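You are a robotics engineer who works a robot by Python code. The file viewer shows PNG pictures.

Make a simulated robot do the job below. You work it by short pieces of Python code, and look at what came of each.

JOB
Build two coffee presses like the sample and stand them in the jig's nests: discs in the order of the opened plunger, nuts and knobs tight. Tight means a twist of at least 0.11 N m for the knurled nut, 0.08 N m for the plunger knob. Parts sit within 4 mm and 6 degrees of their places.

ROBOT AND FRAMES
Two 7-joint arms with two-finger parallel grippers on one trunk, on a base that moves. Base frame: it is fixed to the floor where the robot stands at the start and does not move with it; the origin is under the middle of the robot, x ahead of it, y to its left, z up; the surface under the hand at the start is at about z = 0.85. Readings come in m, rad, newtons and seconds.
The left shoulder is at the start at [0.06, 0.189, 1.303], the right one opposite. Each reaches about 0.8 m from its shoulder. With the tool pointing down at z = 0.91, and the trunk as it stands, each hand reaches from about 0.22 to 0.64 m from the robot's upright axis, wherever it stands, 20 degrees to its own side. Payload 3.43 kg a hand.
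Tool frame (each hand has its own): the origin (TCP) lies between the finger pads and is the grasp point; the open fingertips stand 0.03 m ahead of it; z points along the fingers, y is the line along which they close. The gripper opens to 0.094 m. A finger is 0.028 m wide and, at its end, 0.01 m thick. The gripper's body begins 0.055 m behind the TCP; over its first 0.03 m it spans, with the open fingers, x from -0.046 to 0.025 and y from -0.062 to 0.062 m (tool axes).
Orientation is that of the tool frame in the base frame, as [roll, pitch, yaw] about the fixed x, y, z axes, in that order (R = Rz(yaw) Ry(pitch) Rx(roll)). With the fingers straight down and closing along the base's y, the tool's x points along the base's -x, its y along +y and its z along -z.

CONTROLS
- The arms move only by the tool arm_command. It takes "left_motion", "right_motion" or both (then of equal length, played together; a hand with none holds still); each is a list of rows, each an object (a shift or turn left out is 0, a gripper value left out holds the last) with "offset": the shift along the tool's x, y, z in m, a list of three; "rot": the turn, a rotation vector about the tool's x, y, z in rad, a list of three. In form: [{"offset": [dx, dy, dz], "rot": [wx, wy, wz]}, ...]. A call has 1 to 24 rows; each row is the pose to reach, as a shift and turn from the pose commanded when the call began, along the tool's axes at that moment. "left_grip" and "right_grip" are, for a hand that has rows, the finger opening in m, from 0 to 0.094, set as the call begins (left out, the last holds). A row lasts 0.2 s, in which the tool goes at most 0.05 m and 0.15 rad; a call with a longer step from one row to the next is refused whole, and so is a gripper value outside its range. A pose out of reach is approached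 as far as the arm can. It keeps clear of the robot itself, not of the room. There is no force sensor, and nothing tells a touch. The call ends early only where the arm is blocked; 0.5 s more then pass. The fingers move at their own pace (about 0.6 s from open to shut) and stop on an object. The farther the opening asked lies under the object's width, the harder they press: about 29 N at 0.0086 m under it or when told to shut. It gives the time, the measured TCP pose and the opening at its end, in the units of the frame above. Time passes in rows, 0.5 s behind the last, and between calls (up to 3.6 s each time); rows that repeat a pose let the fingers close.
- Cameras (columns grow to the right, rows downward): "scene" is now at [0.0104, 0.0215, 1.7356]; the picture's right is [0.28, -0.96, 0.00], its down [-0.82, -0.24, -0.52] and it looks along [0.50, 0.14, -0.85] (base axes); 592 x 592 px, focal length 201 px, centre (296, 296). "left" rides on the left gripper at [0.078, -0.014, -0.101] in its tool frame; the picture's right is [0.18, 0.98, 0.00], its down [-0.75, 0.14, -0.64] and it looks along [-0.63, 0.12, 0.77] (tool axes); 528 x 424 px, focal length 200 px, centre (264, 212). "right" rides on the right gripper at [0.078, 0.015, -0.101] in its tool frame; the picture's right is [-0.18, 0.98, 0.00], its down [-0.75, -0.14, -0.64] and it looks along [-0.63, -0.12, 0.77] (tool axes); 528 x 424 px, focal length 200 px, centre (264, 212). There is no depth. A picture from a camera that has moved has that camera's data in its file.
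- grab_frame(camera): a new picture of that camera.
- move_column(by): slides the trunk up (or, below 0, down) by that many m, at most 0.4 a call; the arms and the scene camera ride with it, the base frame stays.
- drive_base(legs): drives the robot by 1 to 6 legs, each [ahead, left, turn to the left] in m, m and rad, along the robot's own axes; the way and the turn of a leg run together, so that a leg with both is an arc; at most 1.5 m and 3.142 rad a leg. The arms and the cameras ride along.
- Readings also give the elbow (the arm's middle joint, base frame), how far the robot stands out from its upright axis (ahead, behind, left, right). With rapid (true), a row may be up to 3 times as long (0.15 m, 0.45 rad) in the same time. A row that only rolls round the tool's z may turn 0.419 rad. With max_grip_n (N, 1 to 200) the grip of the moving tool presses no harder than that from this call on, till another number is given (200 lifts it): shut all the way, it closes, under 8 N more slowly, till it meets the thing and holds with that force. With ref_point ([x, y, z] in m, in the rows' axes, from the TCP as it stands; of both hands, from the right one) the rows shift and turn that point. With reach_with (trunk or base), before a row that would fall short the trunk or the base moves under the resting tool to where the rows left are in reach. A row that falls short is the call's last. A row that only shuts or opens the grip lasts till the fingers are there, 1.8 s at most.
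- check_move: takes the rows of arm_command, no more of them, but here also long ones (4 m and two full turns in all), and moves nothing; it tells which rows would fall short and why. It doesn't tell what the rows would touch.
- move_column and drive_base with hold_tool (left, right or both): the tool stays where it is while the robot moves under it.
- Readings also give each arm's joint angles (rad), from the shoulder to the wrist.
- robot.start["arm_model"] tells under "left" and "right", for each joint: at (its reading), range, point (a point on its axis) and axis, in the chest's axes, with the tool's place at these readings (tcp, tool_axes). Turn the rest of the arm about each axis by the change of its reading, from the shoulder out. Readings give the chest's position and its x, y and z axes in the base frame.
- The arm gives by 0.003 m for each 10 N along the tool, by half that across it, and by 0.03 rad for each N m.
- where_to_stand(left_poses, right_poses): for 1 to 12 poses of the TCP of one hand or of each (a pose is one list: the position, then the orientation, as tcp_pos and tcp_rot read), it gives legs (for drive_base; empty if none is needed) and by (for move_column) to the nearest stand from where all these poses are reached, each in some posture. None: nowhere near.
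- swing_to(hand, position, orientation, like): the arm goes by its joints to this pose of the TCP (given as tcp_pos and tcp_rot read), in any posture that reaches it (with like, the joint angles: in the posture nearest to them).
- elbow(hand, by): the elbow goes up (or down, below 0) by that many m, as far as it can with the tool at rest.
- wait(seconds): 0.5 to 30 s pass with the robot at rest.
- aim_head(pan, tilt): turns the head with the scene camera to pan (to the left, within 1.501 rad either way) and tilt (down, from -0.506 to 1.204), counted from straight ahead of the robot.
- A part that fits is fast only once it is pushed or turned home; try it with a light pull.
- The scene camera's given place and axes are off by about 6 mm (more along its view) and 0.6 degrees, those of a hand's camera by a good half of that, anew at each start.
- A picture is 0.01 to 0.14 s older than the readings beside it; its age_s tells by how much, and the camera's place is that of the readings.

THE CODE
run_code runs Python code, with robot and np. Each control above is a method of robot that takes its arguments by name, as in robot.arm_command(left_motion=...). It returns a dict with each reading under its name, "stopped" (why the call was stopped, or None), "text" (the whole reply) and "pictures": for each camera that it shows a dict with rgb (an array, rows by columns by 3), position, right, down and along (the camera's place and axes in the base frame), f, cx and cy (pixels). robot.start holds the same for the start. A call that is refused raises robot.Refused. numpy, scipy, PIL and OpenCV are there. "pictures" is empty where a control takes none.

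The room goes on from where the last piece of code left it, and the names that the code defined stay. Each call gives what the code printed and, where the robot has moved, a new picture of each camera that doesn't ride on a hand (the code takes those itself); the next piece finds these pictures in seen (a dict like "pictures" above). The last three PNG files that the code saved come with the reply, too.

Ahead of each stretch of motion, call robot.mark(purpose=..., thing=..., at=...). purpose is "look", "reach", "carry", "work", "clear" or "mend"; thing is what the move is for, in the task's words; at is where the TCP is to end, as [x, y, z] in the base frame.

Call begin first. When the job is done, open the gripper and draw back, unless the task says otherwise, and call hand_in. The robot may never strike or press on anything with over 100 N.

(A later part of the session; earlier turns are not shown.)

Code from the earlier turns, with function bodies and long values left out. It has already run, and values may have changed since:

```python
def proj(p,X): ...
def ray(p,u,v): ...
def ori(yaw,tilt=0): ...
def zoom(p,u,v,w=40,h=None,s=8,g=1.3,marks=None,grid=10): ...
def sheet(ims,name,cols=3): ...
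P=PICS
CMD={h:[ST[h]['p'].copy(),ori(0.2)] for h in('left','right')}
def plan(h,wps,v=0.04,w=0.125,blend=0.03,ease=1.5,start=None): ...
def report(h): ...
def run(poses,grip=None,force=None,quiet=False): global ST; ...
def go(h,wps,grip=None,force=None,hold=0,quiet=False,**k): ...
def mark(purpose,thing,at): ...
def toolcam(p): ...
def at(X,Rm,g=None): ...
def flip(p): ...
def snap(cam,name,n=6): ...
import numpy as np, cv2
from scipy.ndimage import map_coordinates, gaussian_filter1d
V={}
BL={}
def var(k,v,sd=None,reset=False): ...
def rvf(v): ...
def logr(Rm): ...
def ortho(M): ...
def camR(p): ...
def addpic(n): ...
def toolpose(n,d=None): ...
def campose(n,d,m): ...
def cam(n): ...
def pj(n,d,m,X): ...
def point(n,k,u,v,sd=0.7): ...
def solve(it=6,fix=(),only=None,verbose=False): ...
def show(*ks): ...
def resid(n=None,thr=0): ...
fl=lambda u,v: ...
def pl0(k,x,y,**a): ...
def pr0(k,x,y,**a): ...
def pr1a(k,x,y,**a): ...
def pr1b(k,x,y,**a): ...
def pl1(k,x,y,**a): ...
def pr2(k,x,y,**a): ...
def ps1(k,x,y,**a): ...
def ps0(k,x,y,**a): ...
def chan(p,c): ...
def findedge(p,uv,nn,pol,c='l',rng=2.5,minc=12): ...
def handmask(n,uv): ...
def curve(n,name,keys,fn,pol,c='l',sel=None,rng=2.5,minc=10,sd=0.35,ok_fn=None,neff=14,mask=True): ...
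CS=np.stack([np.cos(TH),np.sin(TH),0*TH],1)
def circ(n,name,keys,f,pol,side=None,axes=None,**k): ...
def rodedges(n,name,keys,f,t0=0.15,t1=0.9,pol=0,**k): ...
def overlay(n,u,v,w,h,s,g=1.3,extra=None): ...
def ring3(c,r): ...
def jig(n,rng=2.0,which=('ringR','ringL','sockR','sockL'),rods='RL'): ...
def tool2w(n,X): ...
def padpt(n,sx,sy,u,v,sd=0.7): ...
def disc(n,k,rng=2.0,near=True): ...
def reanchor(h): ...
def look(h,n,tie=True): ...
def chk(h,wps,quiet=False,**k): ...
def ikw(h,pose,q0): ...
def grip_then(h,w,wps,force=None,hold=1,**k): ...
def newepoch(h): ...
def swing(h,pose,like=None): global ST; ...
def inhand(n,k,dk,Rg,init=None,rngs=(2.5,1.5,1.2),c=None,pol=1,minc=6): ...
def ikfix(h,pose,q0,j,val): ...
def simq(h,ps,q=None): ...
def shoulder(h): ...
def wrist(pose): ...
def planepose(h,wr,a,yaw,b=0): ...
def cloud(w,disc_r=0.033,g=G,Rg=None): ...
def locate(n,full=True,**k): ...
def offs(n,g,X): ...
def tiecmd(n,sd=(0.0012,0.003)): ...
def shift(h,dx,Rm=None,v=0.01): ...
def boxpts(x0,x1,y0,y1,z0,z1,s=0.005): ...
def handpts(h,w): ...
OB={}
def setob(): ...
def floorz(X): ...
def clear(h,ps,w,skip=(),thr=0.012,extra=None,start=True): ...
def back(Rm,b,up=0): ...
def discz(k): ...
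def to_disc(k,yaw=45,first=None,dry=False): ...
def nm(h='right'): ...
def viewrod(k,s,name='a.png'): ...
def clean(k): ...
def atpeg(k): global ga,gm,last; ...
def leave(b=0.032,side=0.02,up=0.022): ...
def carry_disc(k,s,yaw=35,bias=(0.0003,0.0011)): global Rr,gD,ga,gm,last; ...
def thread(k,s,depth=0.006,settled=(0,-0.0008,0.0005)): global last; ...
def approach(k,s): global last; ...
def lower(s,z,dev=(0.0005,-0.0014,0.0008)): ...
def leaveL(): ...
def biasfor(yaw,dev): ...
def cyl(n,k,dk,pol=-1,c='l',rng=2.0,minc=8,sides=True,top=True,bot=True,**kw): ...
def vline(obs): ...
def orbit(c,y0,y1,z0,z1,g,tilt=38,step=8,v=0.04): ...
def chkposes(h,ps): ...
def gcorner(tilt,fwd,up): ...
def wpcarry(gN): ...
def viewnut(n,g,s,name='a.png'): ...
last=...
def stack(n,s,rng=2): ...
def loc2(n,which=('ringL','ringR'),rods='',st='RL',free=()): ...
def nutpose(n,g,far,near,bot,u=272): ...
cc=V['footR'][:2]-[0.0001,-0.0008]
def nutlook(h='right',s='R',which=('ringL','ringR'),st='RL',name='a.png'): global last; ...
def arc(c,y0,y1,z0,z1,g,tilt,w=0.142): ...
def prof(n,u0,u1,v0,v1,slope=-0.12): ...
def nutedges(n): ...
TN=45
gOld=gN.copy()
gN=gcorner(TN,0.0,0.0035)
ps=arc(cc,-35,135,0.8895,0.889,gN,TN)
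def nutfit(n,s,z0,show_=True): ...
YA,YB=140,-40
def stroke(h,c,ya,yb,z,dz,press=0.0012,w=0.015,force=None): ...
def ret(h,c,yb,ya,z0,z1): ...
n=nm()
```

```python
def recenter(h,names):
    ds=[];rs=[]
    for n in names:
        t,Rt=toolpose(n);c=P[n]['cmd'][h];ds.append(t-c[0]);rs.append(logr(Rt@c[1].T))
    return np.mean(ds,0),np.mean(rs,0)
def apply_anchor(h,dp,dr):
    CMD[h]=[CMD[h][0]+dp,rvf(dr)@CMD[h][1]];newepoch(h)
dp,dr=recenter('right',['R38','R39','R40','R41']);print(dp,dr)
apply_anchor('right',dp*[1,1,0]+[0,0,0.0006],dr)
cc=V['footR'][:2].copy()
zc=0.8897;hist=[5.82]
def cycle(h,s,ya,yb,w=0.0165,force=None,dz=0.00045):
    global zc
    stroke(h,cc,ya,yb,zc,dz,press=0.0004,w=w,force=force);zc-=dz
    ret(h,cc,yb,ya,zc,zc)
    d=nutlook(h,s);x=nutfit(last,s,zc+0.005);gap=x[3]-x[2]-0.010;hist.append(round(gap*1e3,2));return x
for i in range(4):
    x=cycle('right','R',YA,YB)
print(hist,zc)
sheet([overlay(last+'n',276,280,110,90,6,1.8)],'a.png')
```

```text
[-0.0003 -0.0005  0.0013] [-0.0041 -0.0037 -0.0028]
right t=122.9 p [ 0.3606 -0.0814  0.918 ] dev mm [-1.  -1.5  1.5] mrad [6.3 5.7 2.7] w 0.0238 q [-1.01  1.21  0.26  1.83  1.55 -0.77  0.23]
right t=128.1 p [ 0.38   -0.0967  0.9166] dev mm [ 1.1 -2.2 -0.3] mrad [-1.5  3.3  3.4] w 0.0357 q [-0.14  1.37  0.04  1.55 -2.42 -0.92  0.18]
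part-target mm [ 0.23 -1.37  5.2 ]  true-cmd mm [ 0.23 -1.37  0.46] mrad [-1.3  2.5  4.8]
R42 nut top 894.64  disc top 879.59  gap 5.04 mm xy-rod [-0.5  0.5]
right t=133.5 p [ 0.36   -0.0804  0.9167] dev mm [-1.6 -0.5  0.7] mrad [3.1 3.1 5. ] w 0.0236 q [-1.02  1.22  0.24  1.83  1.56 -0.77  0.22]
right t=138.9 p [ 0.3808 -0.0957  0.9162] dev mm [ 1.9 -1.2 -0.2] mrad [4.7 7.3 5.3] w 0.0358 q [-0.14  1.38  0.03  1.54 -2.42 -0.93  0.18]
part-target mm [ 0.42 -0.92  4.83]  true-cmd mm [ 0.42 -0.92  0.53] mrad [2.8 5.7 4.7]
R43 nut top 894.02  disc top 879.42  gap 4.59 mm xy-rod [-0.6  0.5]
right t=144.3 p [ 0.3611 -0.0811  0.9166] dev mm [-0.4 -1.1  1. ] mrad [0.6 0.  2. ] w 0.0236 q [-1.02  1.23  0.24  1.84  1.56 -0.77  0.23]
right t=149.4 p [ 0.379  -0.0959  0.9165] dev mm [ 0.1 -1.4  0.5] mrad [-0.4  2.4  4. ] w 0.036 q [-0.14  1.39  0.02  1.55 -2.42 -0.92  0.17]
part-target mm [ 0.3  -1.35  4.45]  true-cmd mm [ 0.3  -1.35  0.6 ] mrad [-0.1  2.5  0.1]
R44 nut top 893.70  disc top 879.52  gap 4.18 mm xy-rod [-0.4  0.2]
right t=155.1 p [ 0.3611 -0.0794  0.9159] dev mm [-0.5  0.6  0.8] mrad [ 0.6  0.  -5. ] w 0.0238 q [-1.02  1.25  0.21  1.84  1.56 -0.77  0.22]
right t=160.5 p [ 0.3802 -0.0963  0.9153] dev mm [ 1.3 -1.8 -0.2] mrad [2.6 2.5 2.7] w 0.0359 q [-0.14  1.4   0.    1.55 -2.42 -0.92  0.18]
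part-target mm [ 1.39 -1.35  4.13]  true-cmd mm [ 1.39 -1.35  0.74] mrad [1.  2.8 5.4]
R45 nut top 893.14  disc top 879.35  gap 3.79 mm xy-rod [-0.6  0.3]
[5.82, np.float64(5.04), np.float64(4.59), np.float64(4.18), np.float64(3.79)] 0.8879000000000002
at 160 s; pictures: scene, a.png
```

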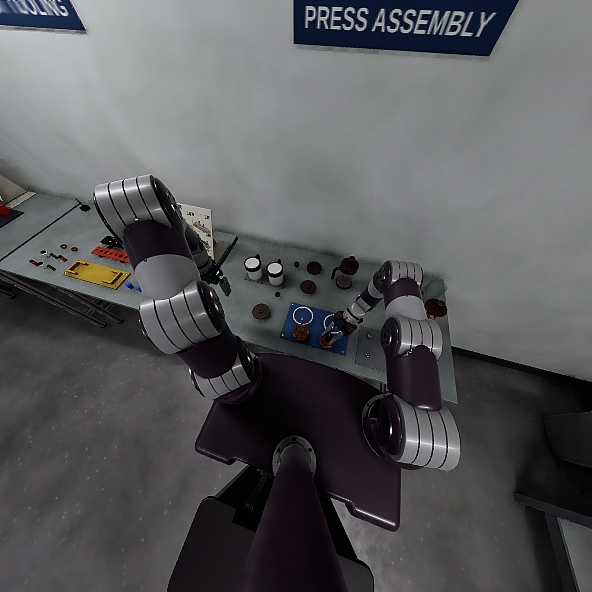

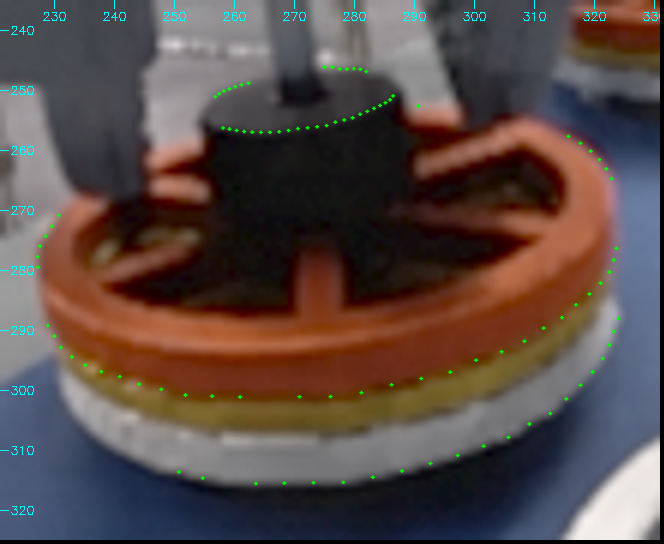

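```python
cc=V['footR'][:2]+[-0.0003,0.0007]
import io,contextlib
def cyc(h,s,ya,yb,w=0.019,nmax=6,stop=1.2):
    global zc
    for i in range(nmax):
        buf=io.StringIO()
        with contextlib.redirect_stdout(buf): x=cycle(h,s,ya,yb,w=w,dz=0.00042)
        ls=buf.getvalue().strip().split('\n');print(ls[0]);print('   ',ls[-2]);print('   ',ls[-1])
        zc=max(zc,0.8847)
        if hist[-1]<stop or (hist[-3]-hist[-1]<0.3 if len(hist)>2 else False): break
    print([float(a) for a in hist],zc)
    sheet([overlay(last+'n',276 if h=='right' else 252,280,110,90,6,1.8)],'a.png')
cyc('right','R',YA,YB,nmax=7)
```

```text
right t=166.2 p [ 0.3614 -0.0797  0.9154] dev mm [ 0.2 -0.5  0.7] mrad [ 1.   6.2 -1.7] w 0.0237 q [-1.02  1.26  0.19  1.84  1.56 -0.77  0.22]
    part-target mm [-0.01 -1.34  3.02]  true-cmd mm [ 0.29 -2.04  0.05] mrad [0.1 2.4 6.6]
    R46 nut top 892.64  disc top 879.35  gap 3.29 mm xy-rod [-0.7  0.3]
right t=177.1 p [ 0.3609 -0.0809  0.9155] dev mm [-0.4 -1.6  1.2] mrad [ 2.8  7.3 -1. ] w 0.0239 q [-1.01  1.26  0.18  1.86  1.55 -0.77  0.23]
    part-target mm [-0.26 -0.55  2.79]  true-cmd mm [ 0.04 -1.25  0.24] mrad [0.2 2.1 6.3]
    R47 nut top 892.06  disc top 879.15  gap 2.91 mm xy-rod [-0.9  0.9]
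right t=187.9 p [ 0.3617 -0.0797  0.9149] dev mm [ 0.4 -0.4  1. ] mrad [3.  1.9 1.7] w 0.0239 q [-1.02  1.27  0.19  1.85  1.54 -0.77  0.24]
    part-target mm [-0.04  0.31  2.8 ]  true-cmd mm [ 0.26 -0.39  0.67] mrad [0.8 2.1 2.9]
    R48 nut top 892.17  disc top 879.29  gap 2.88 mm xy-rod [-0.7  0.6]
right t=198.7 p [ 0.36   -0.0804  0.9137] dev mm [-1.3 -1.2  0.3] mrad [7.1 2.4 5.5] w 0.0239 q [-1.02  1.25  0.22  1.83  1.54 -0.77  0.24]
    part-target mm [ 0.19 -1.07  2.67]  true-cmd mm [ 0.49 -1.77  0.95] mrad [-1.3  3.1  1.1]
    R49 nut top 892.04  disc top 879.22  gap 2.82 mm xy-rod [-0.9  0.8]
[5.82, 5.04, 4.59, 4.18, 3.79, 3.29, 2.91, 2.88, 2.82] 0.8862200000000003
at 204 s; pictures: scene, a.png
```

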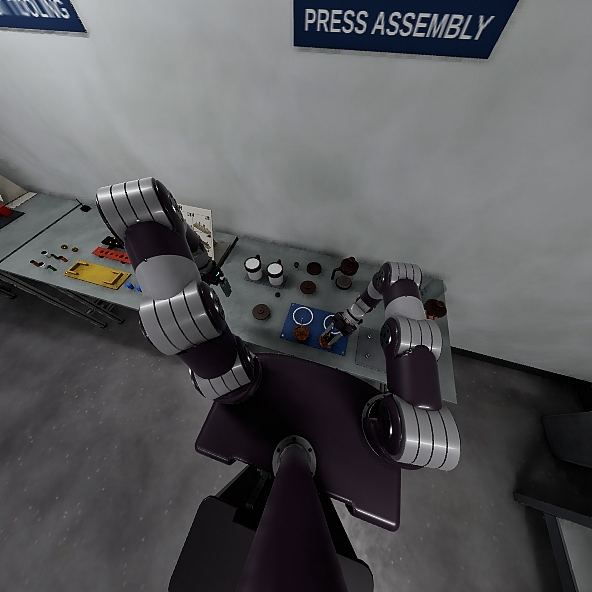

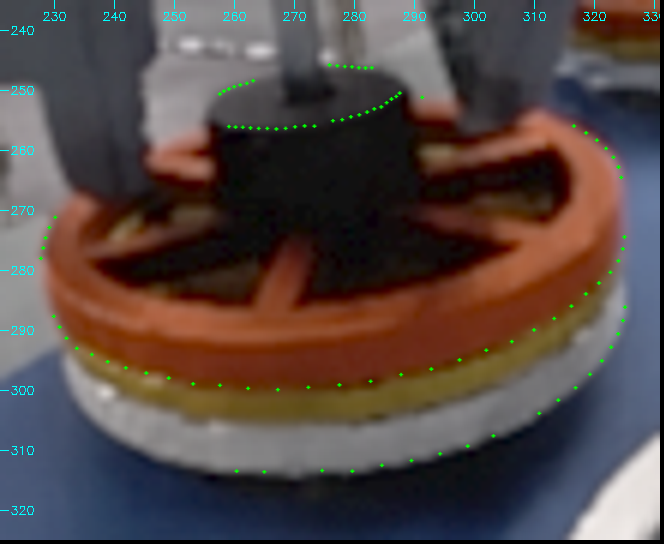

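```python
ims=[]
for n in('R2','R3','R38','R18'):
    u=proj(cam(n),[0.7144,-0.1047,0.885]);ims.append(zoom(P[n],u[0],u[1],54,44,12,1.5,proj(cam(n),[[0.7144,-0.1047,z] for z in np.arange(0.85,0.911,0.01)])))
sheet(ims,'a.png',2)
t=P[last]['rgb'].astype(float);q=dict(P[last]);q['rgb']=np.clip((t/70)**0.7*255,0,255).astype(np.uint8)
sheet([zoom(q,273,262,60,50,14,1.0)],'b.png')
for n in('R30','R31','R32'): 
    if 'd_'+n in V and n in P: print(n,nutedges(n))
for n in('R3','R32'):
    c=cam(n);print(n,proj(c,[[*V['nutR'],z] for z in(0.851,0.8615)]))
```

```text
R30 [241.  250.5 245.5 250.5]
R31 [245.   257.75 245.   256.75]
R32 [246.  255.  246.  255.5]
R3 [[437.0484 221.6281]
 [437.6976 212.0521]]
R32 [[273.0744 264.8213]
 [271.1004 250.6777]]
at 204 s; pictures: a.png, b.png
```

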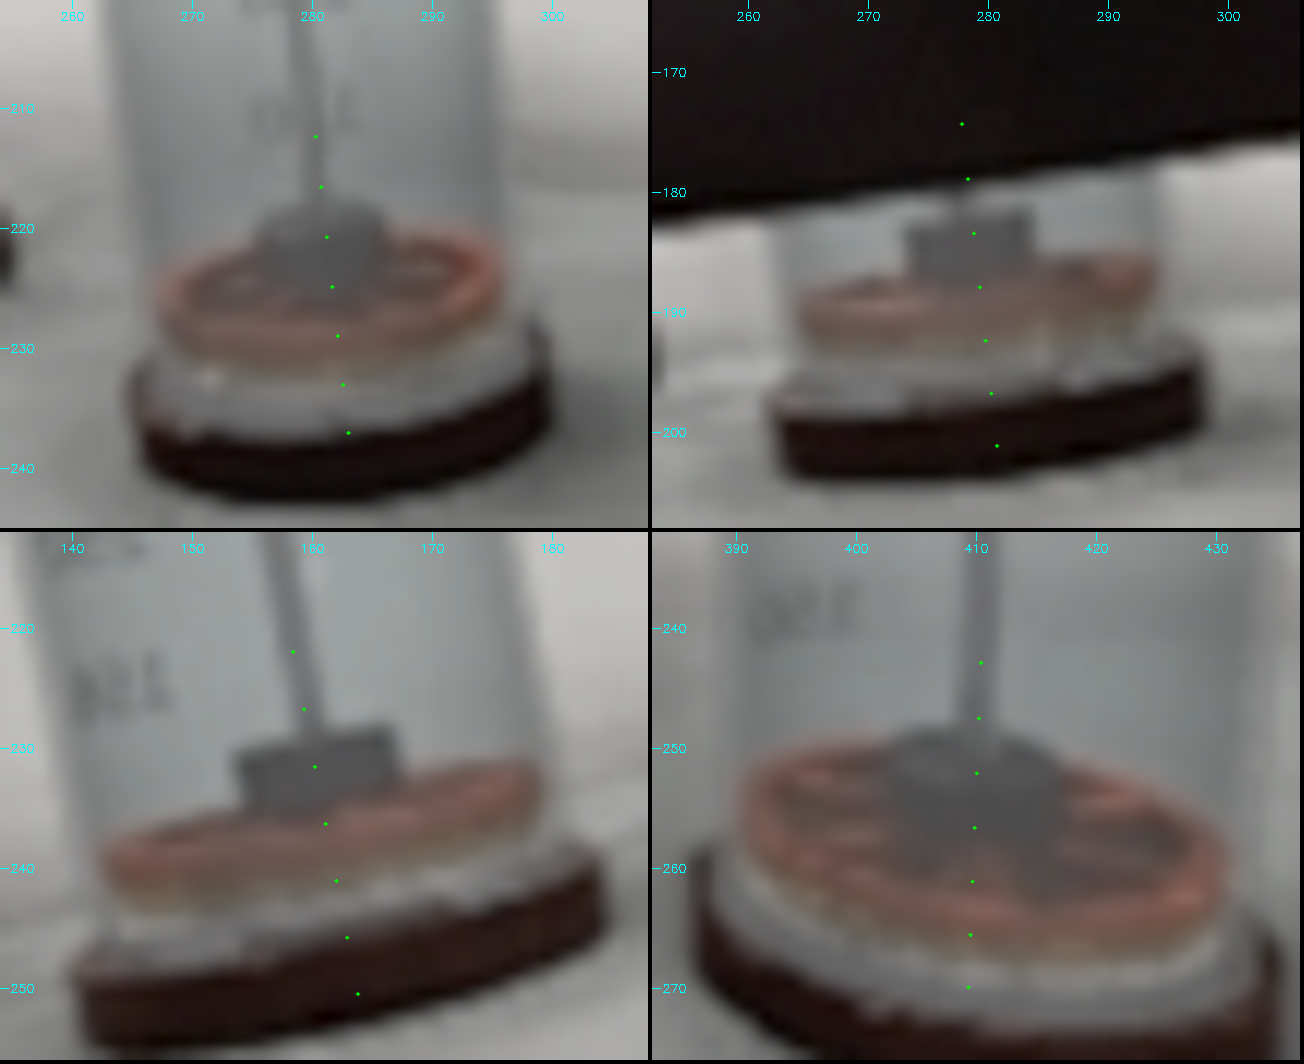

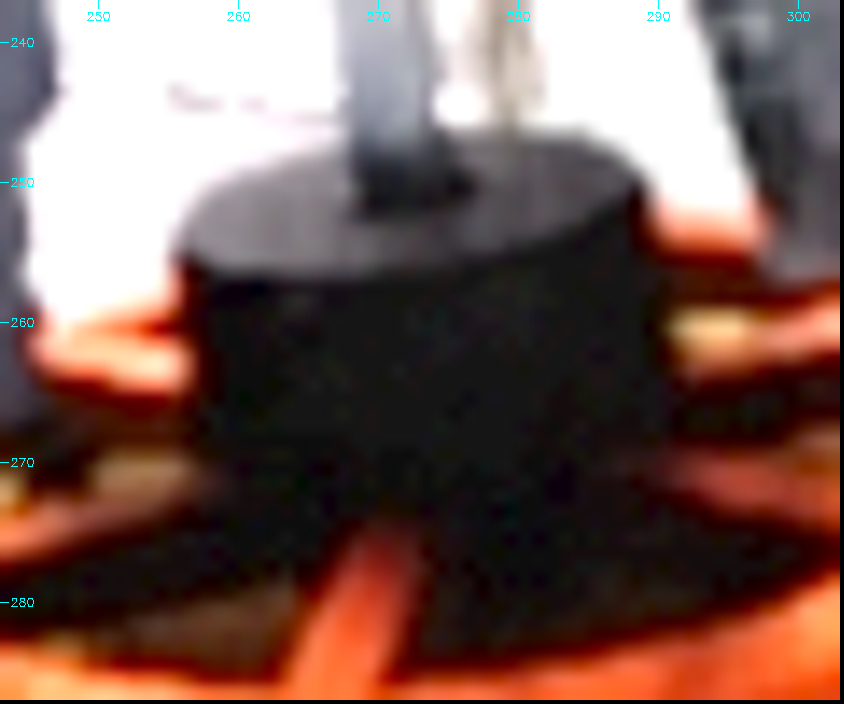

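```python
def relrot(na,nb):
    """rotation of the tool from picture na to nb, from far features; and shift"""
    a,b=P[na],P[nb];ga=cv2.cvtColor(a['rgb'],cv2.COLOR_RGB2GRAY);gb=cv2.cvtColor(b['rgb'],cv2.COLOR_RGB2GRAY)
    pts=cv2.goodFeaturesToTrack(ga,400,0.01,5).reshape(-1,2)
    pts=pts[handmask(na,pts)&handmask(nb,pts)]
    q,ok,_=cv2.calcOpticalFlowPyrLK(ga,gb,pts.astype(np.float32),None,winSize=(11,11),maxLevel=2);ok=ok.ravel()>0;pts=pts[ok]+0.5;q=q[ok]+0.5
    c=cam(na);d=np.array([ray(c,*p) for p in pts]);X=[]
    for r_ in d:
        s=(0.862-c['position'][2])/r_[2] if r_[2]<-0.02 else 2.0;x=c['position']+r_*min(s,2.0)
        if x[0]<0.26: x=c['position']+r_*1.5
        X.append(x)
    X=np.array(X);m=V['m_'+a['cam']];d0=V['d_'+na]
    from scipy.optimize import least_squares
    s=least_squares(lambda x:(pj(na,d0+x*1e-3,m,X)-q).ravel(),np.zeros(6),loss='cauchy',f_scale=0.15)
    print('spring-back: shift mm',np.round(s.x[:3],2),'turn mrad',np.round(s.x[3:],2),'n',len(X),'med res %.2f'%np.median(np.abs(s.fun)),'-> torque %.2f N m'%(-s.x[5]/30));return s.x
def twistcheck(h,ya,yb,w,z):
    ps=arc(cc,ya,yb,z,z,gN,TN,w=0.1)
    run({h:[tuple(CMD[h])]+ps},{h:w});a=nm(h);look(h,a)
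    run({h:[tuple(CMD[h])]},{h:0.036});b=nm(h);look(h,b)
    relrot(a,b);return a,b
a,b=twistcheck('right',YA,110,0.018,zc)
loc2(b);nutfit(b,'R',0.892)
sheet([overlay(b,264,290,528,268,2)],'a.png')
```

```text
right t=206.3 p [ 0.3742 -0.0982  0.9138] dev mm [ 0.4 -1.1 -0. ] mrad [5.4 1.5 3.3] w 0.0241 q [-0.03  1.3   0.16  1.74 -1.83 -0.77 -0.09]
right t=206.9 p [ 0.3727 -0.0998  0.9144] dev mm [-1.2 -2.6  0.6] mrad [3.  2.3 4.9] w 0.0358 q [-0.03  1.3   0.17  1.74 -1.83 -0.77 -0.09]
spring-back: shift mm [-1.32  0.14  0.2 ] turn mrad [-1.26  0.33  0.28] n 212 med res 0.24 -> torque -0.01 N m
R51 nut top 892.21  disc top 879.23  gap 2.98 mm xy-rod [-0.5  1.1]
at 207 s; pictures: scene, a.png
```

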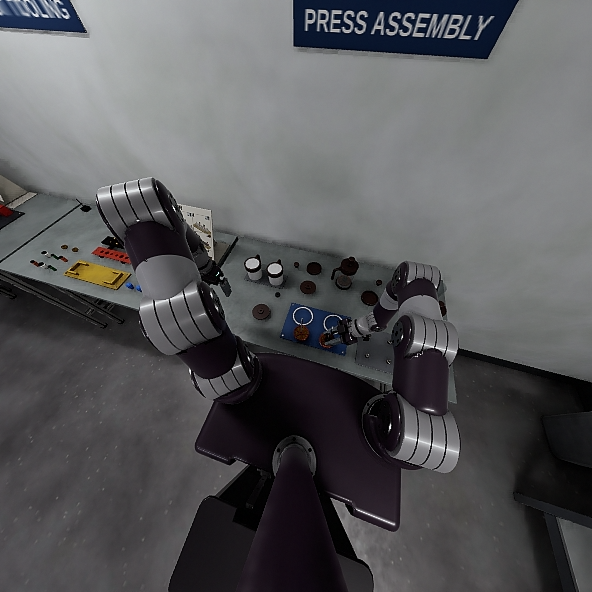

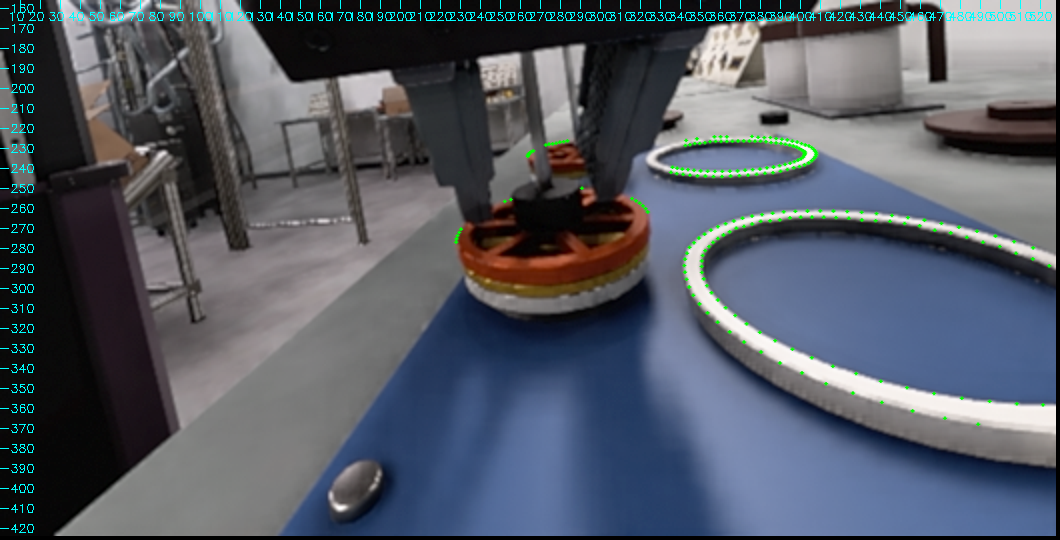

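```python
def spoke(n,s,z=0.8795):
    c=cam(n);th=np.radians(np.arange(0,360,1.0));o=0
    for r in(0.019,0.022,0.025):
        X=np.c_[V['foot'+s][0]+r*np.cos(th),V['foot'+s][1]+r*np.sin(th),np.full(360,z)];uv=proj(c,X)
        o=o+map_coordinates(chan(P[n],'r'),[uv[:,1]-0.5,uv[:,0]-0.5],order=1)
    tow=c['position'][:2]-V['foot'+s][:2];a0=np.arctan2(tow[1],tow[0]);wgt=np.clip(np.cos(th-a0)*1.5,0,1)
    o=o-(o*wgt).sum()/wgt.sum();f=(o*wgt*np.exp(6j*th)).sum();return round(np.degrees(np.angle(f))/6%60,1)
loc2(a)
print({n:spoke(n,'R') for n in ['R35','R36','R37','R38','R39','R40']+['R%d'%i for i in range(41,52)]})
ims=[]
for n in('R49','R50','R51'):
    q=dict(P[n]);q['rgb']=np.clip((P[n]['rgb']/80.)**0.8*255,0,255).astype(np.uint8);ims.append(zoom(q,273,260,46,40,10,1.0))
sheet(ims,'a.png')
```

```text
{'R35': np.float64(20.0), 'R36': np.float64(20.3), 'R37': np.float64(19.3), 'R38': np.float64(16.7), 'R39': np.float64(17.3), 'R40': np.float64(17.5), 'R41': np.float64(18.0), 'R42': np.float64(14.8), 'R43': np.float64(12.6), 'R44': np.float64(11.1), 'R45': np.float64(9.9), 'R46': np.float64(3.8), 'R47': np.float64(59.8), 'R48': np.float64(59.9), 'R49': np.float64(59.4), 'R50': np.float64(0.5), 'R51': np.float64(56.5)}
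at 207 s; pictures: a.png
```

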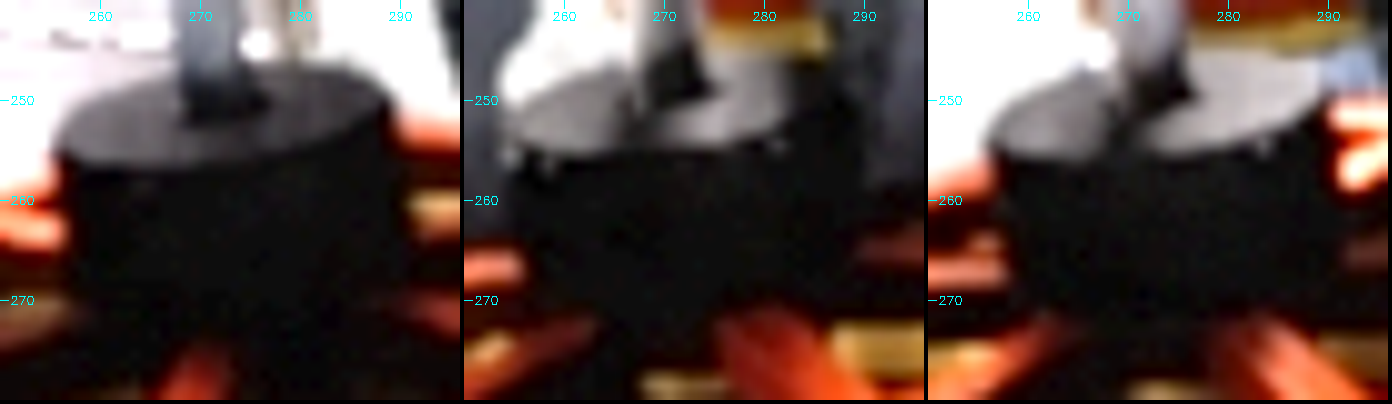

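```python
ims=[]
for n,k in(('R8','lid1h'),('R35','lid1h'),('R18','lid1h'),('L0','lid1h'),('R51','lid2h'),('R18','lid2h')):
    u=proj(cam(n),V[k]-[0,0,0.01]);ims.append(zoom(P[n],u[0],u[1],76,66,7,1.8,proj(cam(n),[[*V[k][:2],z] for z in np.arange(0.85,0.881,0.005)])))
sheet(ims,'a.png')
```

```text
at 207 s; pictures: a.png
```

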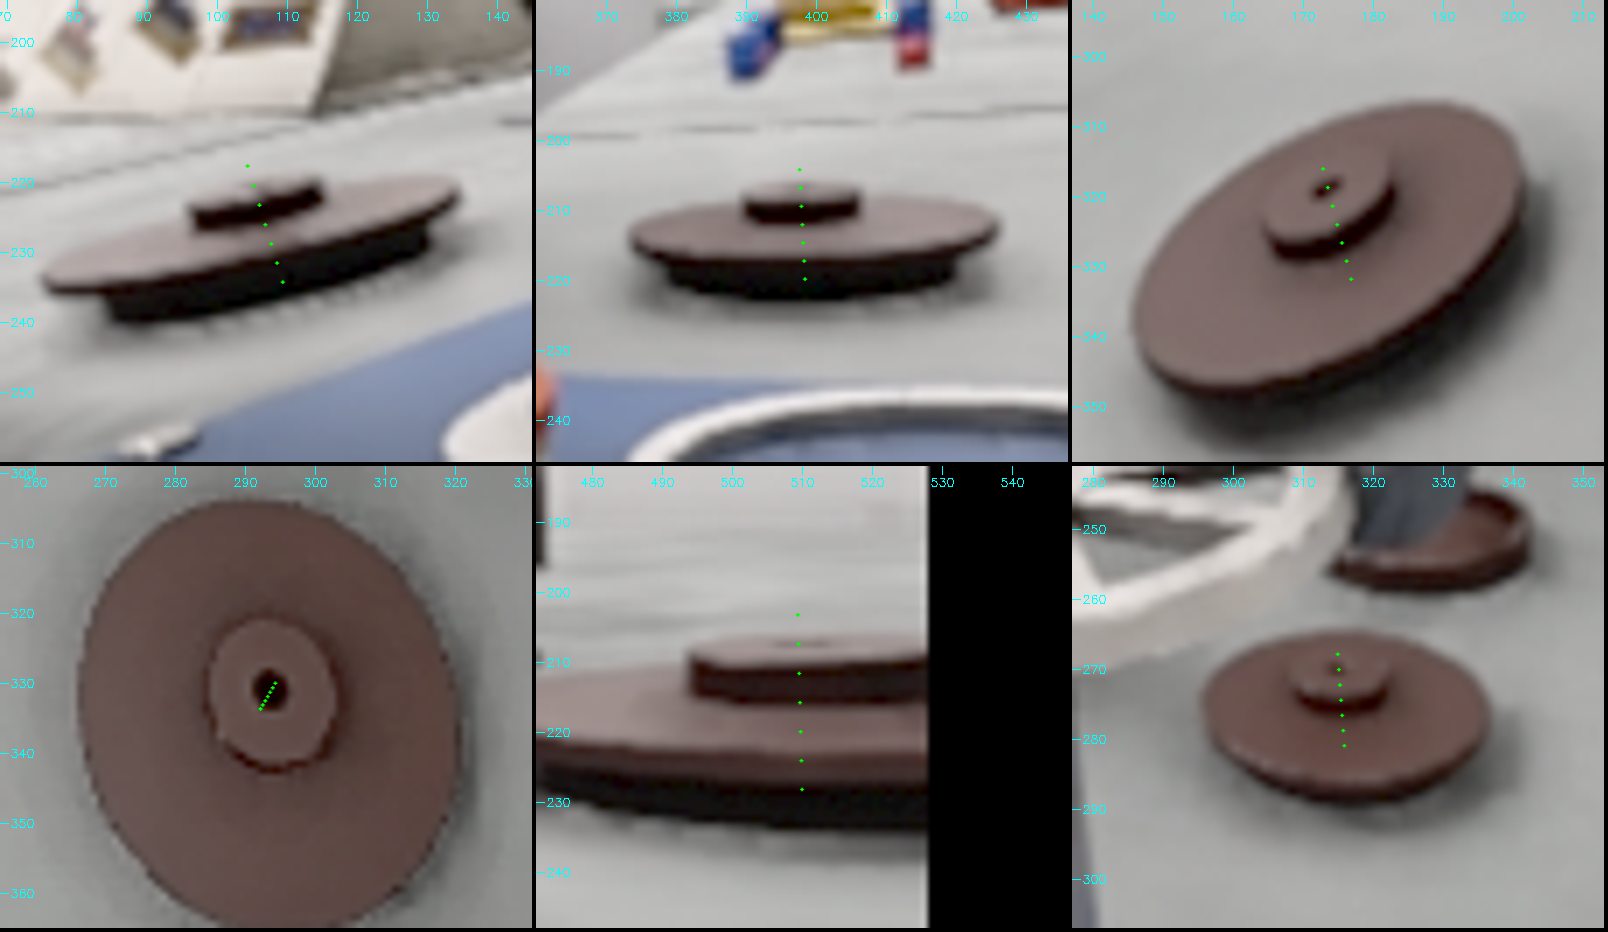

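```python
var('lid1',V['lid1h'][:2]);var('lid2',V['lid2h'][:2]);var('dF',[0.867,0.0415,0.8745,0.0135],[0.003,0.003,0.003,0.002])
def lid(n,k,rng=2,**kw):
    circ(n,k+'ff',[k,'dF'],lambda c,d:([c[0],c[1],d[0]],d[1]),-1,'far',rng=rng,minc=6,**kw)
    circ(n,k+'fn',[k,'dF'],lambda c,d:([c[0],c[1],d[0]],d[1]),1,'near',rng=rng,minc=5,**kw)
    circ(n,k+'hn',[k,'dF'],lambda c,d:([c[0],c[1],d[2]],d[3]),1,'near',rng=rng,minc=5,neff=5,**kw)
for rng in(2,1.5,1.2):
    for n in('R8','R35','R18','R5','L1','R23'): lid(n,'lid1',rng)
    for n in('R18','R23','R33','R51','R0','L1','R34'): lid(n,'lid2',rng)
    solve(4,only=['lid1','lid2','dF'])
show('lid1','lid2','dF')
ims=[]
for n,k in(('R8','lid1'),('R35','lid1'),('R18','lid1'),('R33','lid2'),('R51','lid2'),('R18','lid2')):
    u=proj(cam(n),[*V[k],0.865]);ims.append(overlay(n,u[0],u[1],76,56,6,1.8))
sheet(ims,'a.png')
OB['stackR']=(*V['footR'][:2],0.035,0.880);OB['nutR']=(*V['footR'][:2],0.0125,0.893);OB['nutL']=(*V['nutL'],0.0125,0.862)
OB['lid1']=(*V['lid1'],0.042,0.868);OB['lid2']=(*V['lid2'],0.042,0.868);OB['baseL']=(0.758,0.07,0.042,0.865)
TL=41;GL=gcorner(TL,0.002,0.0095);print(GL)
XL=np.r_[V['lid2'],V['dF'][0]-0.002]
p,Rc=CMD['right']
for yl in(15,25,35):
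    Rl=ori(yl,TL)
    wp=[(p+back(Rc,0.035,0.03),Rc,0.03),at([0.47,-0.09,0.97],ori(70,TL),GL),at(XL+[0,0,0.04]+back(Rl,0.02),Rl,GL),at(XL,Rl,GL)+(0.015,)]
    ps=plan('right',wp);clear('right',ps[3:],0.094,skip=('lid2',),thr=0.025,start=False);print(np.round(simq('right',ps)[-1],2))
    wp2=[at(XL+[0,0,0.04],Rl,GL),at(V['tipR']+[0.09,0.02,0.05],ori(45,TL),GL),at(V['tipR']+[0,0,0.05],ori(45,TL),GL),at([*V['tipR'][:2],0.91],ori(45,TL),GL)]
    chk('right',wp+wp2)
```

```text
lid1 [422.4 249.6] +- [0.1 0.1]
lid2 [625.9  68.8] +- [0.1 0.1]
dF [866.3  41.6 874.6  12.6] +- [0.1 0.1 0.2 0.2]
[0.0063 0.     0.0241]
clear: {'finger-rodR': (np.float64(-1.8), 0), 'cam-rodR': (np.float64(9.3), 7), 'finger-floor': (np.float64(3.8), 14), 'cam-ringL': (np.float64(21.8), 14)}
[-0.62  1.66 -0.1   1.06  0.97 -0.28 -0.68  0.  ]
34 rows: every row is in reach
clear: {'finger-rodR': (np.float64(-1.6), 0), 'cam-rodR': (np.float64(20.3), 7), 'finger-floor': (np.float64(3.8), 13), 'cam-ringL': (np.float64(23.5), 13)}
[-0.56  1.61 -0.02  1.06  0.37 -0.23 -0.27  0.  ]
32 rows: every row is in reach
clear: {'finger-rodR': (np.float64(-1.5), 0), 'finger-floor': (np.float64(3.8), 12)}
[-0.51  1.61 -0.02  1.06 -0.29 -0.23  0.21  0.  ]
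31 rows: every row is in reach
at 207 s; pictures: scene, a.png
```

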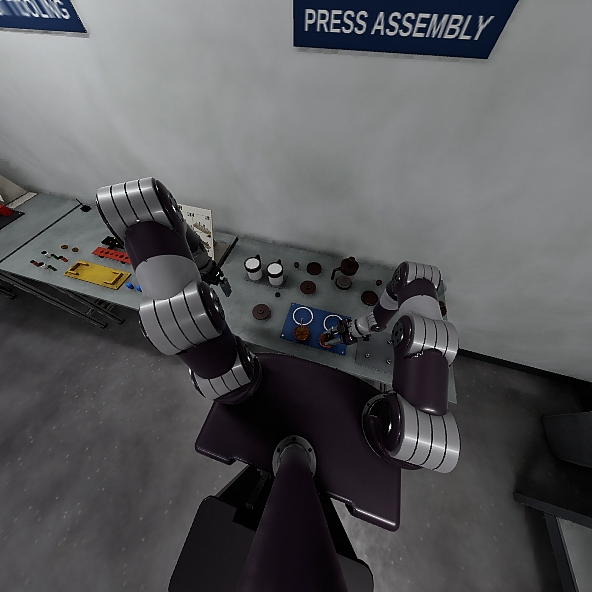

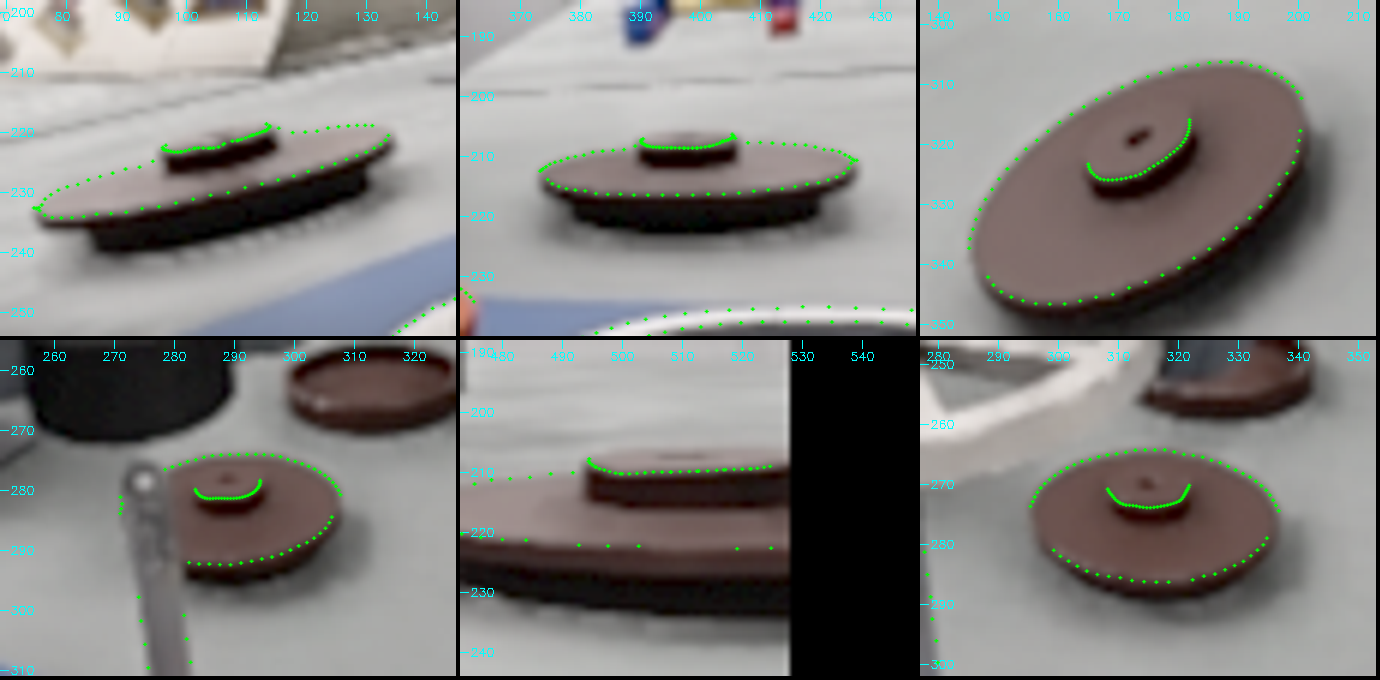

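```python
Rl=ori(55,TL);dev=np.array([0,-0.0008,0.0006])
wp=[(p+back(Rc,0.04,0.025)+[0.01,0,0],Rc,0.025),at([0.48,-0.115,0.95],ori(88,TL),GL),at(XL+[0,0,0.04]+back(Rl,0.025),Rl,GL),at(XL-dev,Rl,GL)+(0.014,)]
ps=plan('right',wp,blend=0.02);c=clear('right',ps,0.094,skip=('lid2',),thr=0.025);c2=clear('right',ps[:3],0.05,skip=('lid2',),thr=0.025);print(np.round(simq('right',ps)[-1],2))
wp2=[at(XL+[0,0,0.04],Rl,GL),at(V['tipR']+[0.12,0.0,0.05],ori(45,TL),GL),at(V['tipR']+[0,0,0.05],ori(45,TL),GL),at([*V['tipR'][:2],0.91],ori(45,TL),GL)]
if chk('right',wp+wp2) and min(c,c2)>0.002:
    mark('clear','knurled nut',wp[0][0]);mark('reach','lid',wp[-1][0])
    run({'right':ps},{'right':0.094})
    last=nm();look('right',last);lpk=last
    for rng in(3,1.5): lid(last,'lid2',rng);solve(4,only=['d_'+last])
    offs(last,GL,XL)
    sheet([overlay(last,264,270,528,228,3)],'a.png')
```

```text
clear: {'finger-ringR': (np.float64(19.1), 0), 'finger-stackR': (np.float64(12.3), 0), 'body-rodR': (np.float64(16.8), 0), 'finger-rodR': (np.float64(20.5), 4), 'finger-floor': (np.float64(3.2), 14)}
clear: {'finger-rodR': (np.float64(16.9), 2), 'finger-ringR': (np.float64(23.3), 0), 'finger-sockR': (np.float64(20.1), 0), 'finger-stackR': (np.float64(4.1), 0), 'finger-nutR': (np.float64(11.0), 0), 'body-rodR': (np.float64(16.8), 0)}
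[-0.41  1.72 -0.15  1.   -1.4  -0.35  0.95  0.  ]
30 rows: every row is in reach
right t=210.8 p [0.6203 0.0596 0.8872] dev mm [ 0.8 -0.9  1.2] mrad [5.2 1.5 2.3] w 0.0933 q [-0.4   1.69 -0.12  1.   -1.4  -0.36  0.95]
part-target mm [0.14 1.14 0.77]  true-cmd mm [0.14 0.34 1.37] mrad [4.7 4.1 3.3]
at 211 s; pictures: scene, a.png
```

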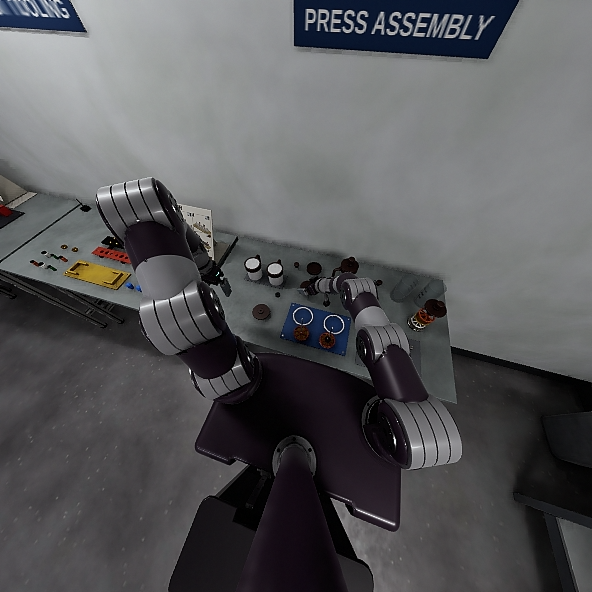

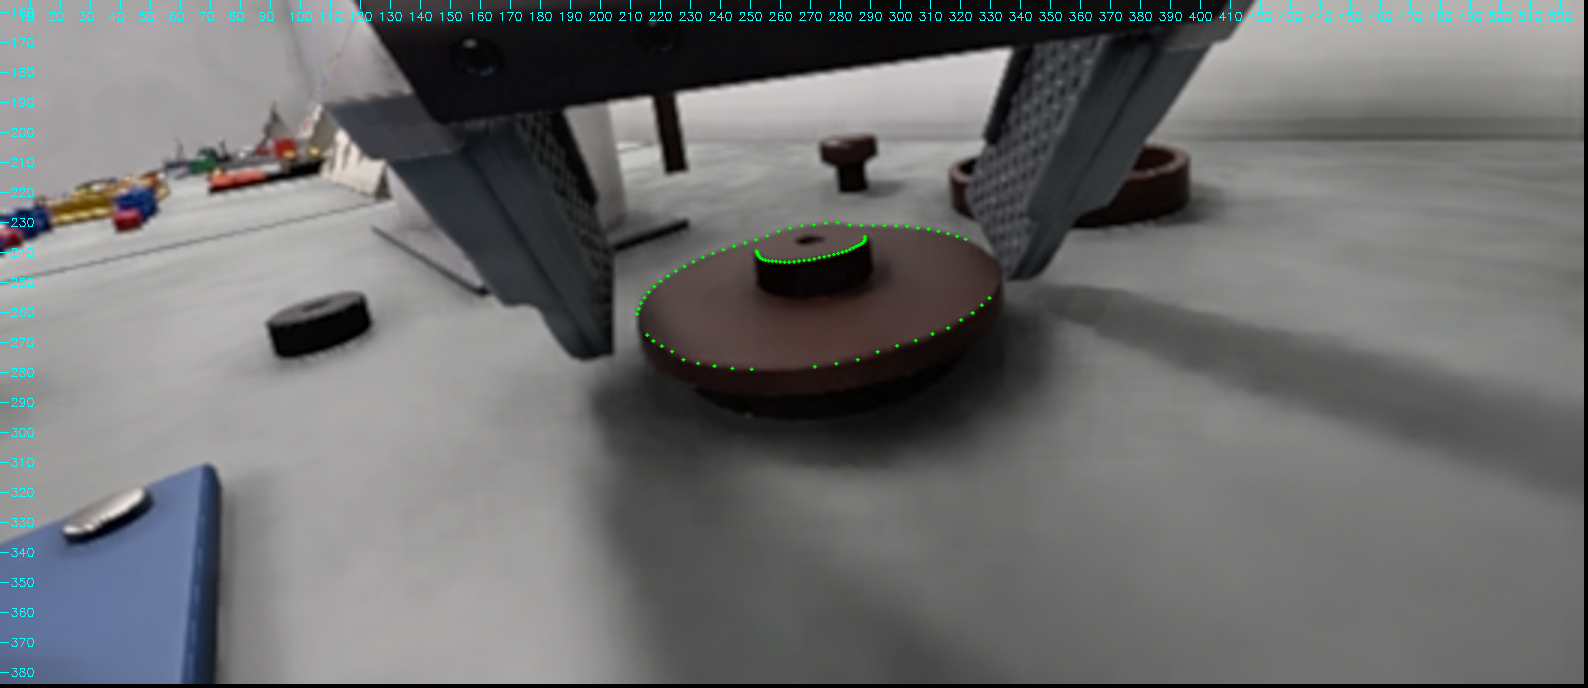

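```python
point(lpk,'sBL',107/3,156+514/3,sd=1.2)
for rng in(2,1.2): cyl(lpk,'nutL','dN',rng=rng);lid(lpk,'lid2',rng);solve(4,only=['d_'+lpk,'lid2'])
resid(lpk,1.0);show('lid2','d_'+lpk)
t,Rt=toolpose(lpk);gm=Rt.T@(np.r_[V['lid2'],V['dF'][0]-0.002]-t);print(gm)
def lidhand(n,k,Rg,g0):
    clean(k);var(k,np.r_[g0,0,0],[0.002,0.0015,0.002,0.1,0.02]);n2=n+'h';P[n2]=dict(P[n]);var('d_'+n2,np.zeros(6),1e-7);t,Rt=toolpose(n2);d=V['dF'].copy();lat=np.abs(CS@Rg[:,1])
    def f(g,dz,r):
        A=Rt@rvf([g[4],g[3],0])@Rg.T;return t+Rt@g[:3]+A[:,2]*dz,r,A
    for rng in(2.5,1.5,1.2):
        circ(n2,'ff',[k],lambda g:f(g,0.002,d[1]),-1,'far',rng=rng,minc=5,mask=False,sel=(lat<0.93)&(lat>0.4))
        circ(n2,'fn',[k],lambda g:f(g,0.002,d[1]),1,'near',rng=rng,minc=3,mask=False,sel=lat<0.95)
        circ(n2,'hn',[k],lambda g:f(g,0.002+d[2]-d[0],d[3]),1,'near',rng=rng,minc=5,mask=False,neff=6)
        solve(4,only=[k])
    show(k);return V[k].copy()
la=lidhand(lpk,'hla',Rl,gm)
Rr=ori(45,TL);gD=gm*[1,0,1];tipb=V['tipR']+[-0.0003,0.0003,0]
wp=[at(XL+[0,0,0.035]+back(Rl,0.01),Rl,gD)+(0.025,),at(tipb+[0.11,0.01,0.045],Rr,gD),at(tipb+[0,0,0.042],Rr,gD),at(tipb+[0,0,0.020],Rr,gD)+(0.012,)]
load=np.r_[gD+0.042*CS@Rl,gD+(0.034*CS-[0,0,0.0135])@Rl]
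c=clear('right',plan('right',wp)[1:],0.082,skip=('lid2',),extra=load,thr=0.025,start=False);OB.pop('lid2')
if chk('right',wp+[at([*V['tipR'][:2],0.91],Rr,gD)]) and c>0.004:
    mark('carry','lid',at([*V['tipR'][:2],0.91],Rr,gD)[0])
    grip_then('right',0.073,wp)
    last=nm();look('right',last);loc2(last,rods='RL',st='L')
    lb=lidhand(last,'hlb',Rr,gD);print('delta',(lb-la)*1e3)
    sheet([overlay(last+'h',272,270,140,100,6,1.8),overlay(lpk+'h',272,270,140,100,6,1.8)],'a.png');sheet([overlay(last,264,290,528,268,2)],'b.png')
```

```text
('R52', 'sBL', 'pt') 2 rms 1.16 [-1.3 -0.9]
('R52', 'nutLt', 'e') 37 rms 1.08 
('R52', 'lid2ff', 'e') 36 rms 1.73 
('R52', 'lid2hn', 'e') 34 rms 1.01 
lid2 [626.   68.8] +- [0.1 0.1]
d_R52 [-1.3  0.3 -0.3 -2.1 -0.4 -2. ] +- [0.1 0.2 0.1 0.8 1.  1. ]
[ 0.0074 -0.0007  0.024 ]
hla [ 6.6 -0.9 25.6 -5.5  9.1] +- [0.2 0.1 0.4 2.8 3. ]
clear: {}
18 rows: every row is in reach
right t=215.1 p [ 0.3634 -0.0951  1.0678] dev mm [ 0.5 -1.3 -1.6] mrad [2.2 1.6 3.6] w 0.0828 q [-0.3   0.44  0.61  2.36 -0.39 -0.96 -0.14]
hlb [ 6.2 -0.1 26.5 -7.5  4.9] +- [0.2 0.1 0.4 3.3 4.1]
delta [-0.4327  0.7628  0.9353 -2.0843 -4.2044]
at 215 s; pictures: scene, a.png, b.png
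```

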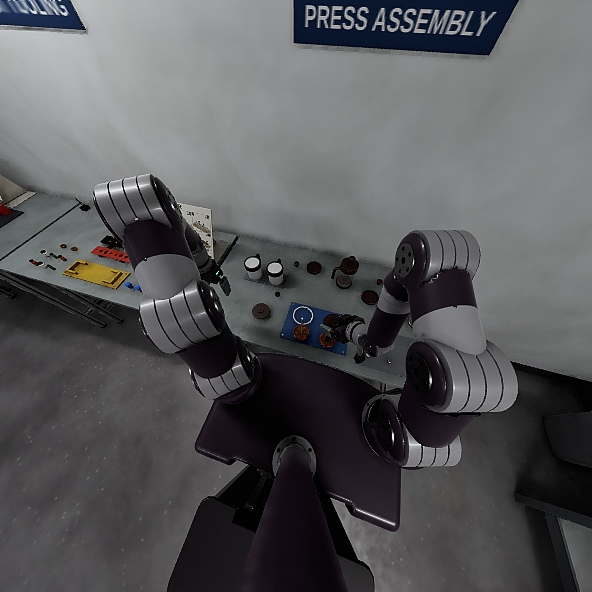

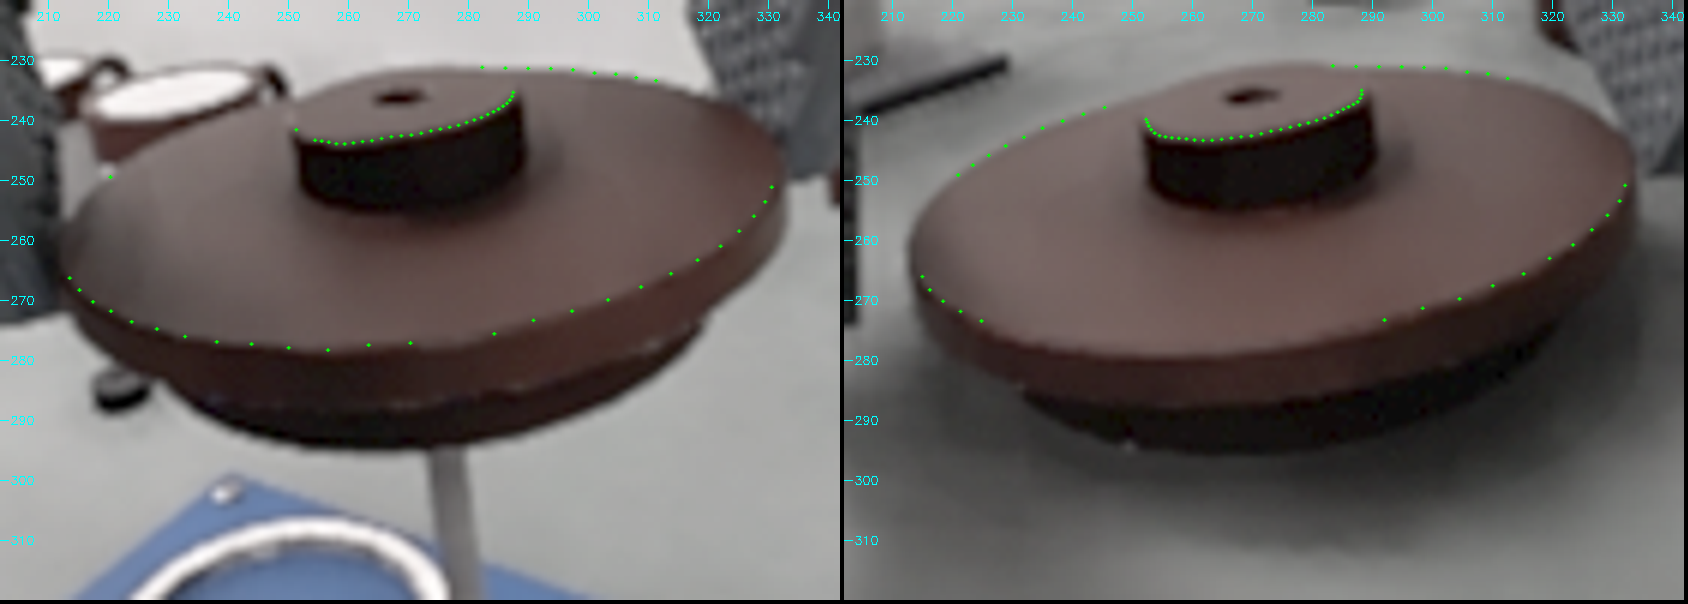

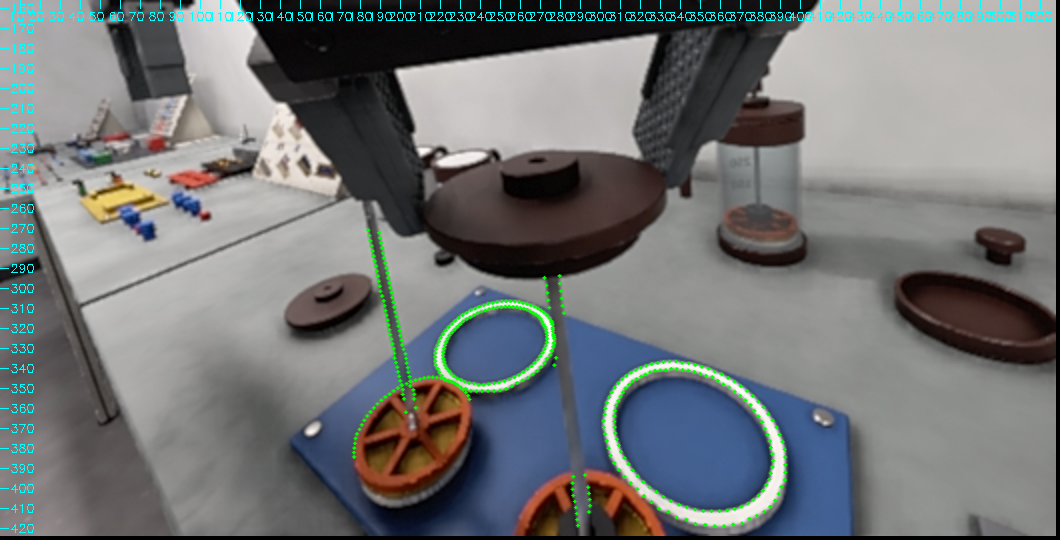

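```python
def rodoff(n,s,zs,rng=3.5):
    c=cam(n);o=[]
    for z in zs:
        f=(z-V['foot'+s][2])/(V['tip'+s][2]-V['foot'+s][2]);X=V['foot'+s]+f*(V['tip'+s]-V['foot'+s]);u=proj(c,X);u2=proj(c,X+[0,0,0.001]);tg=(u2-u)/np.linalg.norm(u2-u);nn=np.array([-tg[1],tg[0]]);nn*=np.sign(nn[0])
        sd=np.cross([0,0,1],X-c['position']);sd/=np.linalg.norm(sd);sc=abs((proj(c,X+sd*0.001)-u)@nn);hw=2.6*sc
        e,ok=findedge(P[n],np.array([u+nn*hw,u-nn*hw]),np.array([nn,-nn]),0,'l',2.0,4)
        o.append((z,round(float(((e.mean(0)-u)@nn)/sc),2),round(float(((e[0]-e[1])@nn)/sc),1),bool(ok.all())))
    print(n,o)
rodoff(last,'R',[1.0,0.995,0.99,0.98,0.96]);rodoff(last,'L',[1.015,1.0,0.98]);rodoff('R49','R',[0.91,0.92,0.93]);rodoff('R51','R',[0.915,0.925,0.935])
gD=np.array([0.0069,-0.0001,0.0251]);gE=gD+Rr.T@[0,0,-0.0133]
d=offs(last,gE,V['tipR'])
```

```text
R53 [(1.0, -0.24, 5.1, True), (0.995, -0.74, 6.4, True), (0.99, -0.35, 4.2, True), (0.98, -0.85, 6.2, True), (0.96, -0.06, 4.8, True)]
R53 [(1.015, 0.31, 4.9, True), (1.0, 0.14, 5.0, True), (0.98, 0.18, 5.2, True)]
R49 [(0.91, 0.19, 6.0, True), (0.92, 0.09, 5.6, True), (0.93, -0.14, 5.3, True)]
R51 [(0.915, -30874811.82, 61749627.8, False), (0.925, -0.61, 5.3, True), (0.935, -0.48, 5.0, True)]
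part-target mm [ 0.71 -0.23  4.98]  true-cmd mm [ 0.13 -1.27 -1.2 ] mrad [1.4 2.5 3.5]
at 215 s; pictures: none, as the robot has not moved
```

```python
dd=d+[0.0002,-0.0002,0]
go('right',[shift('right',[-dd[0],-dd[1],0.0005-d[2]],v=0.004),shift('right',[-dd[0],-dd[1],-0.007-d[2]],v=0.004)],ease=0.5,blend=0)
last=nm();look('right',last);loc2(last,rods='L',st='L');d=offs(last,gE,V['tipR'])
lc=lidhand(last,'hlc',Rr,gD);print('delta',(lc-lb)*1e3)
sheet([overlay(last+'h',272,270,140,100,6,1.8)],'a.png')
```

```text
right t=216.3 p [ 0.3627 -0.0951  1.0581] dev mm [ 0.7 -1.6  0.7] mrad [2.4 0.4 2.9] w 0.0828 q [-0.3   0.47  0.64  2.33 -0.38 -0.98 -0.16]
part-target mm [ 0.28 -0.04 -5.42]  true-cmd mm [ 0.61 -1.51  0.38] mrad [1.  1.2 2.4]
hlc [ 6.2 -0.2 26.6 -7.4  5.3] +- [0.2 0.1 0.4 3.  3.2]
delta [-0.0188 -0.0377  0.016   0.1578  0.4247]
at 216 s; pictures: scene, a.png
```

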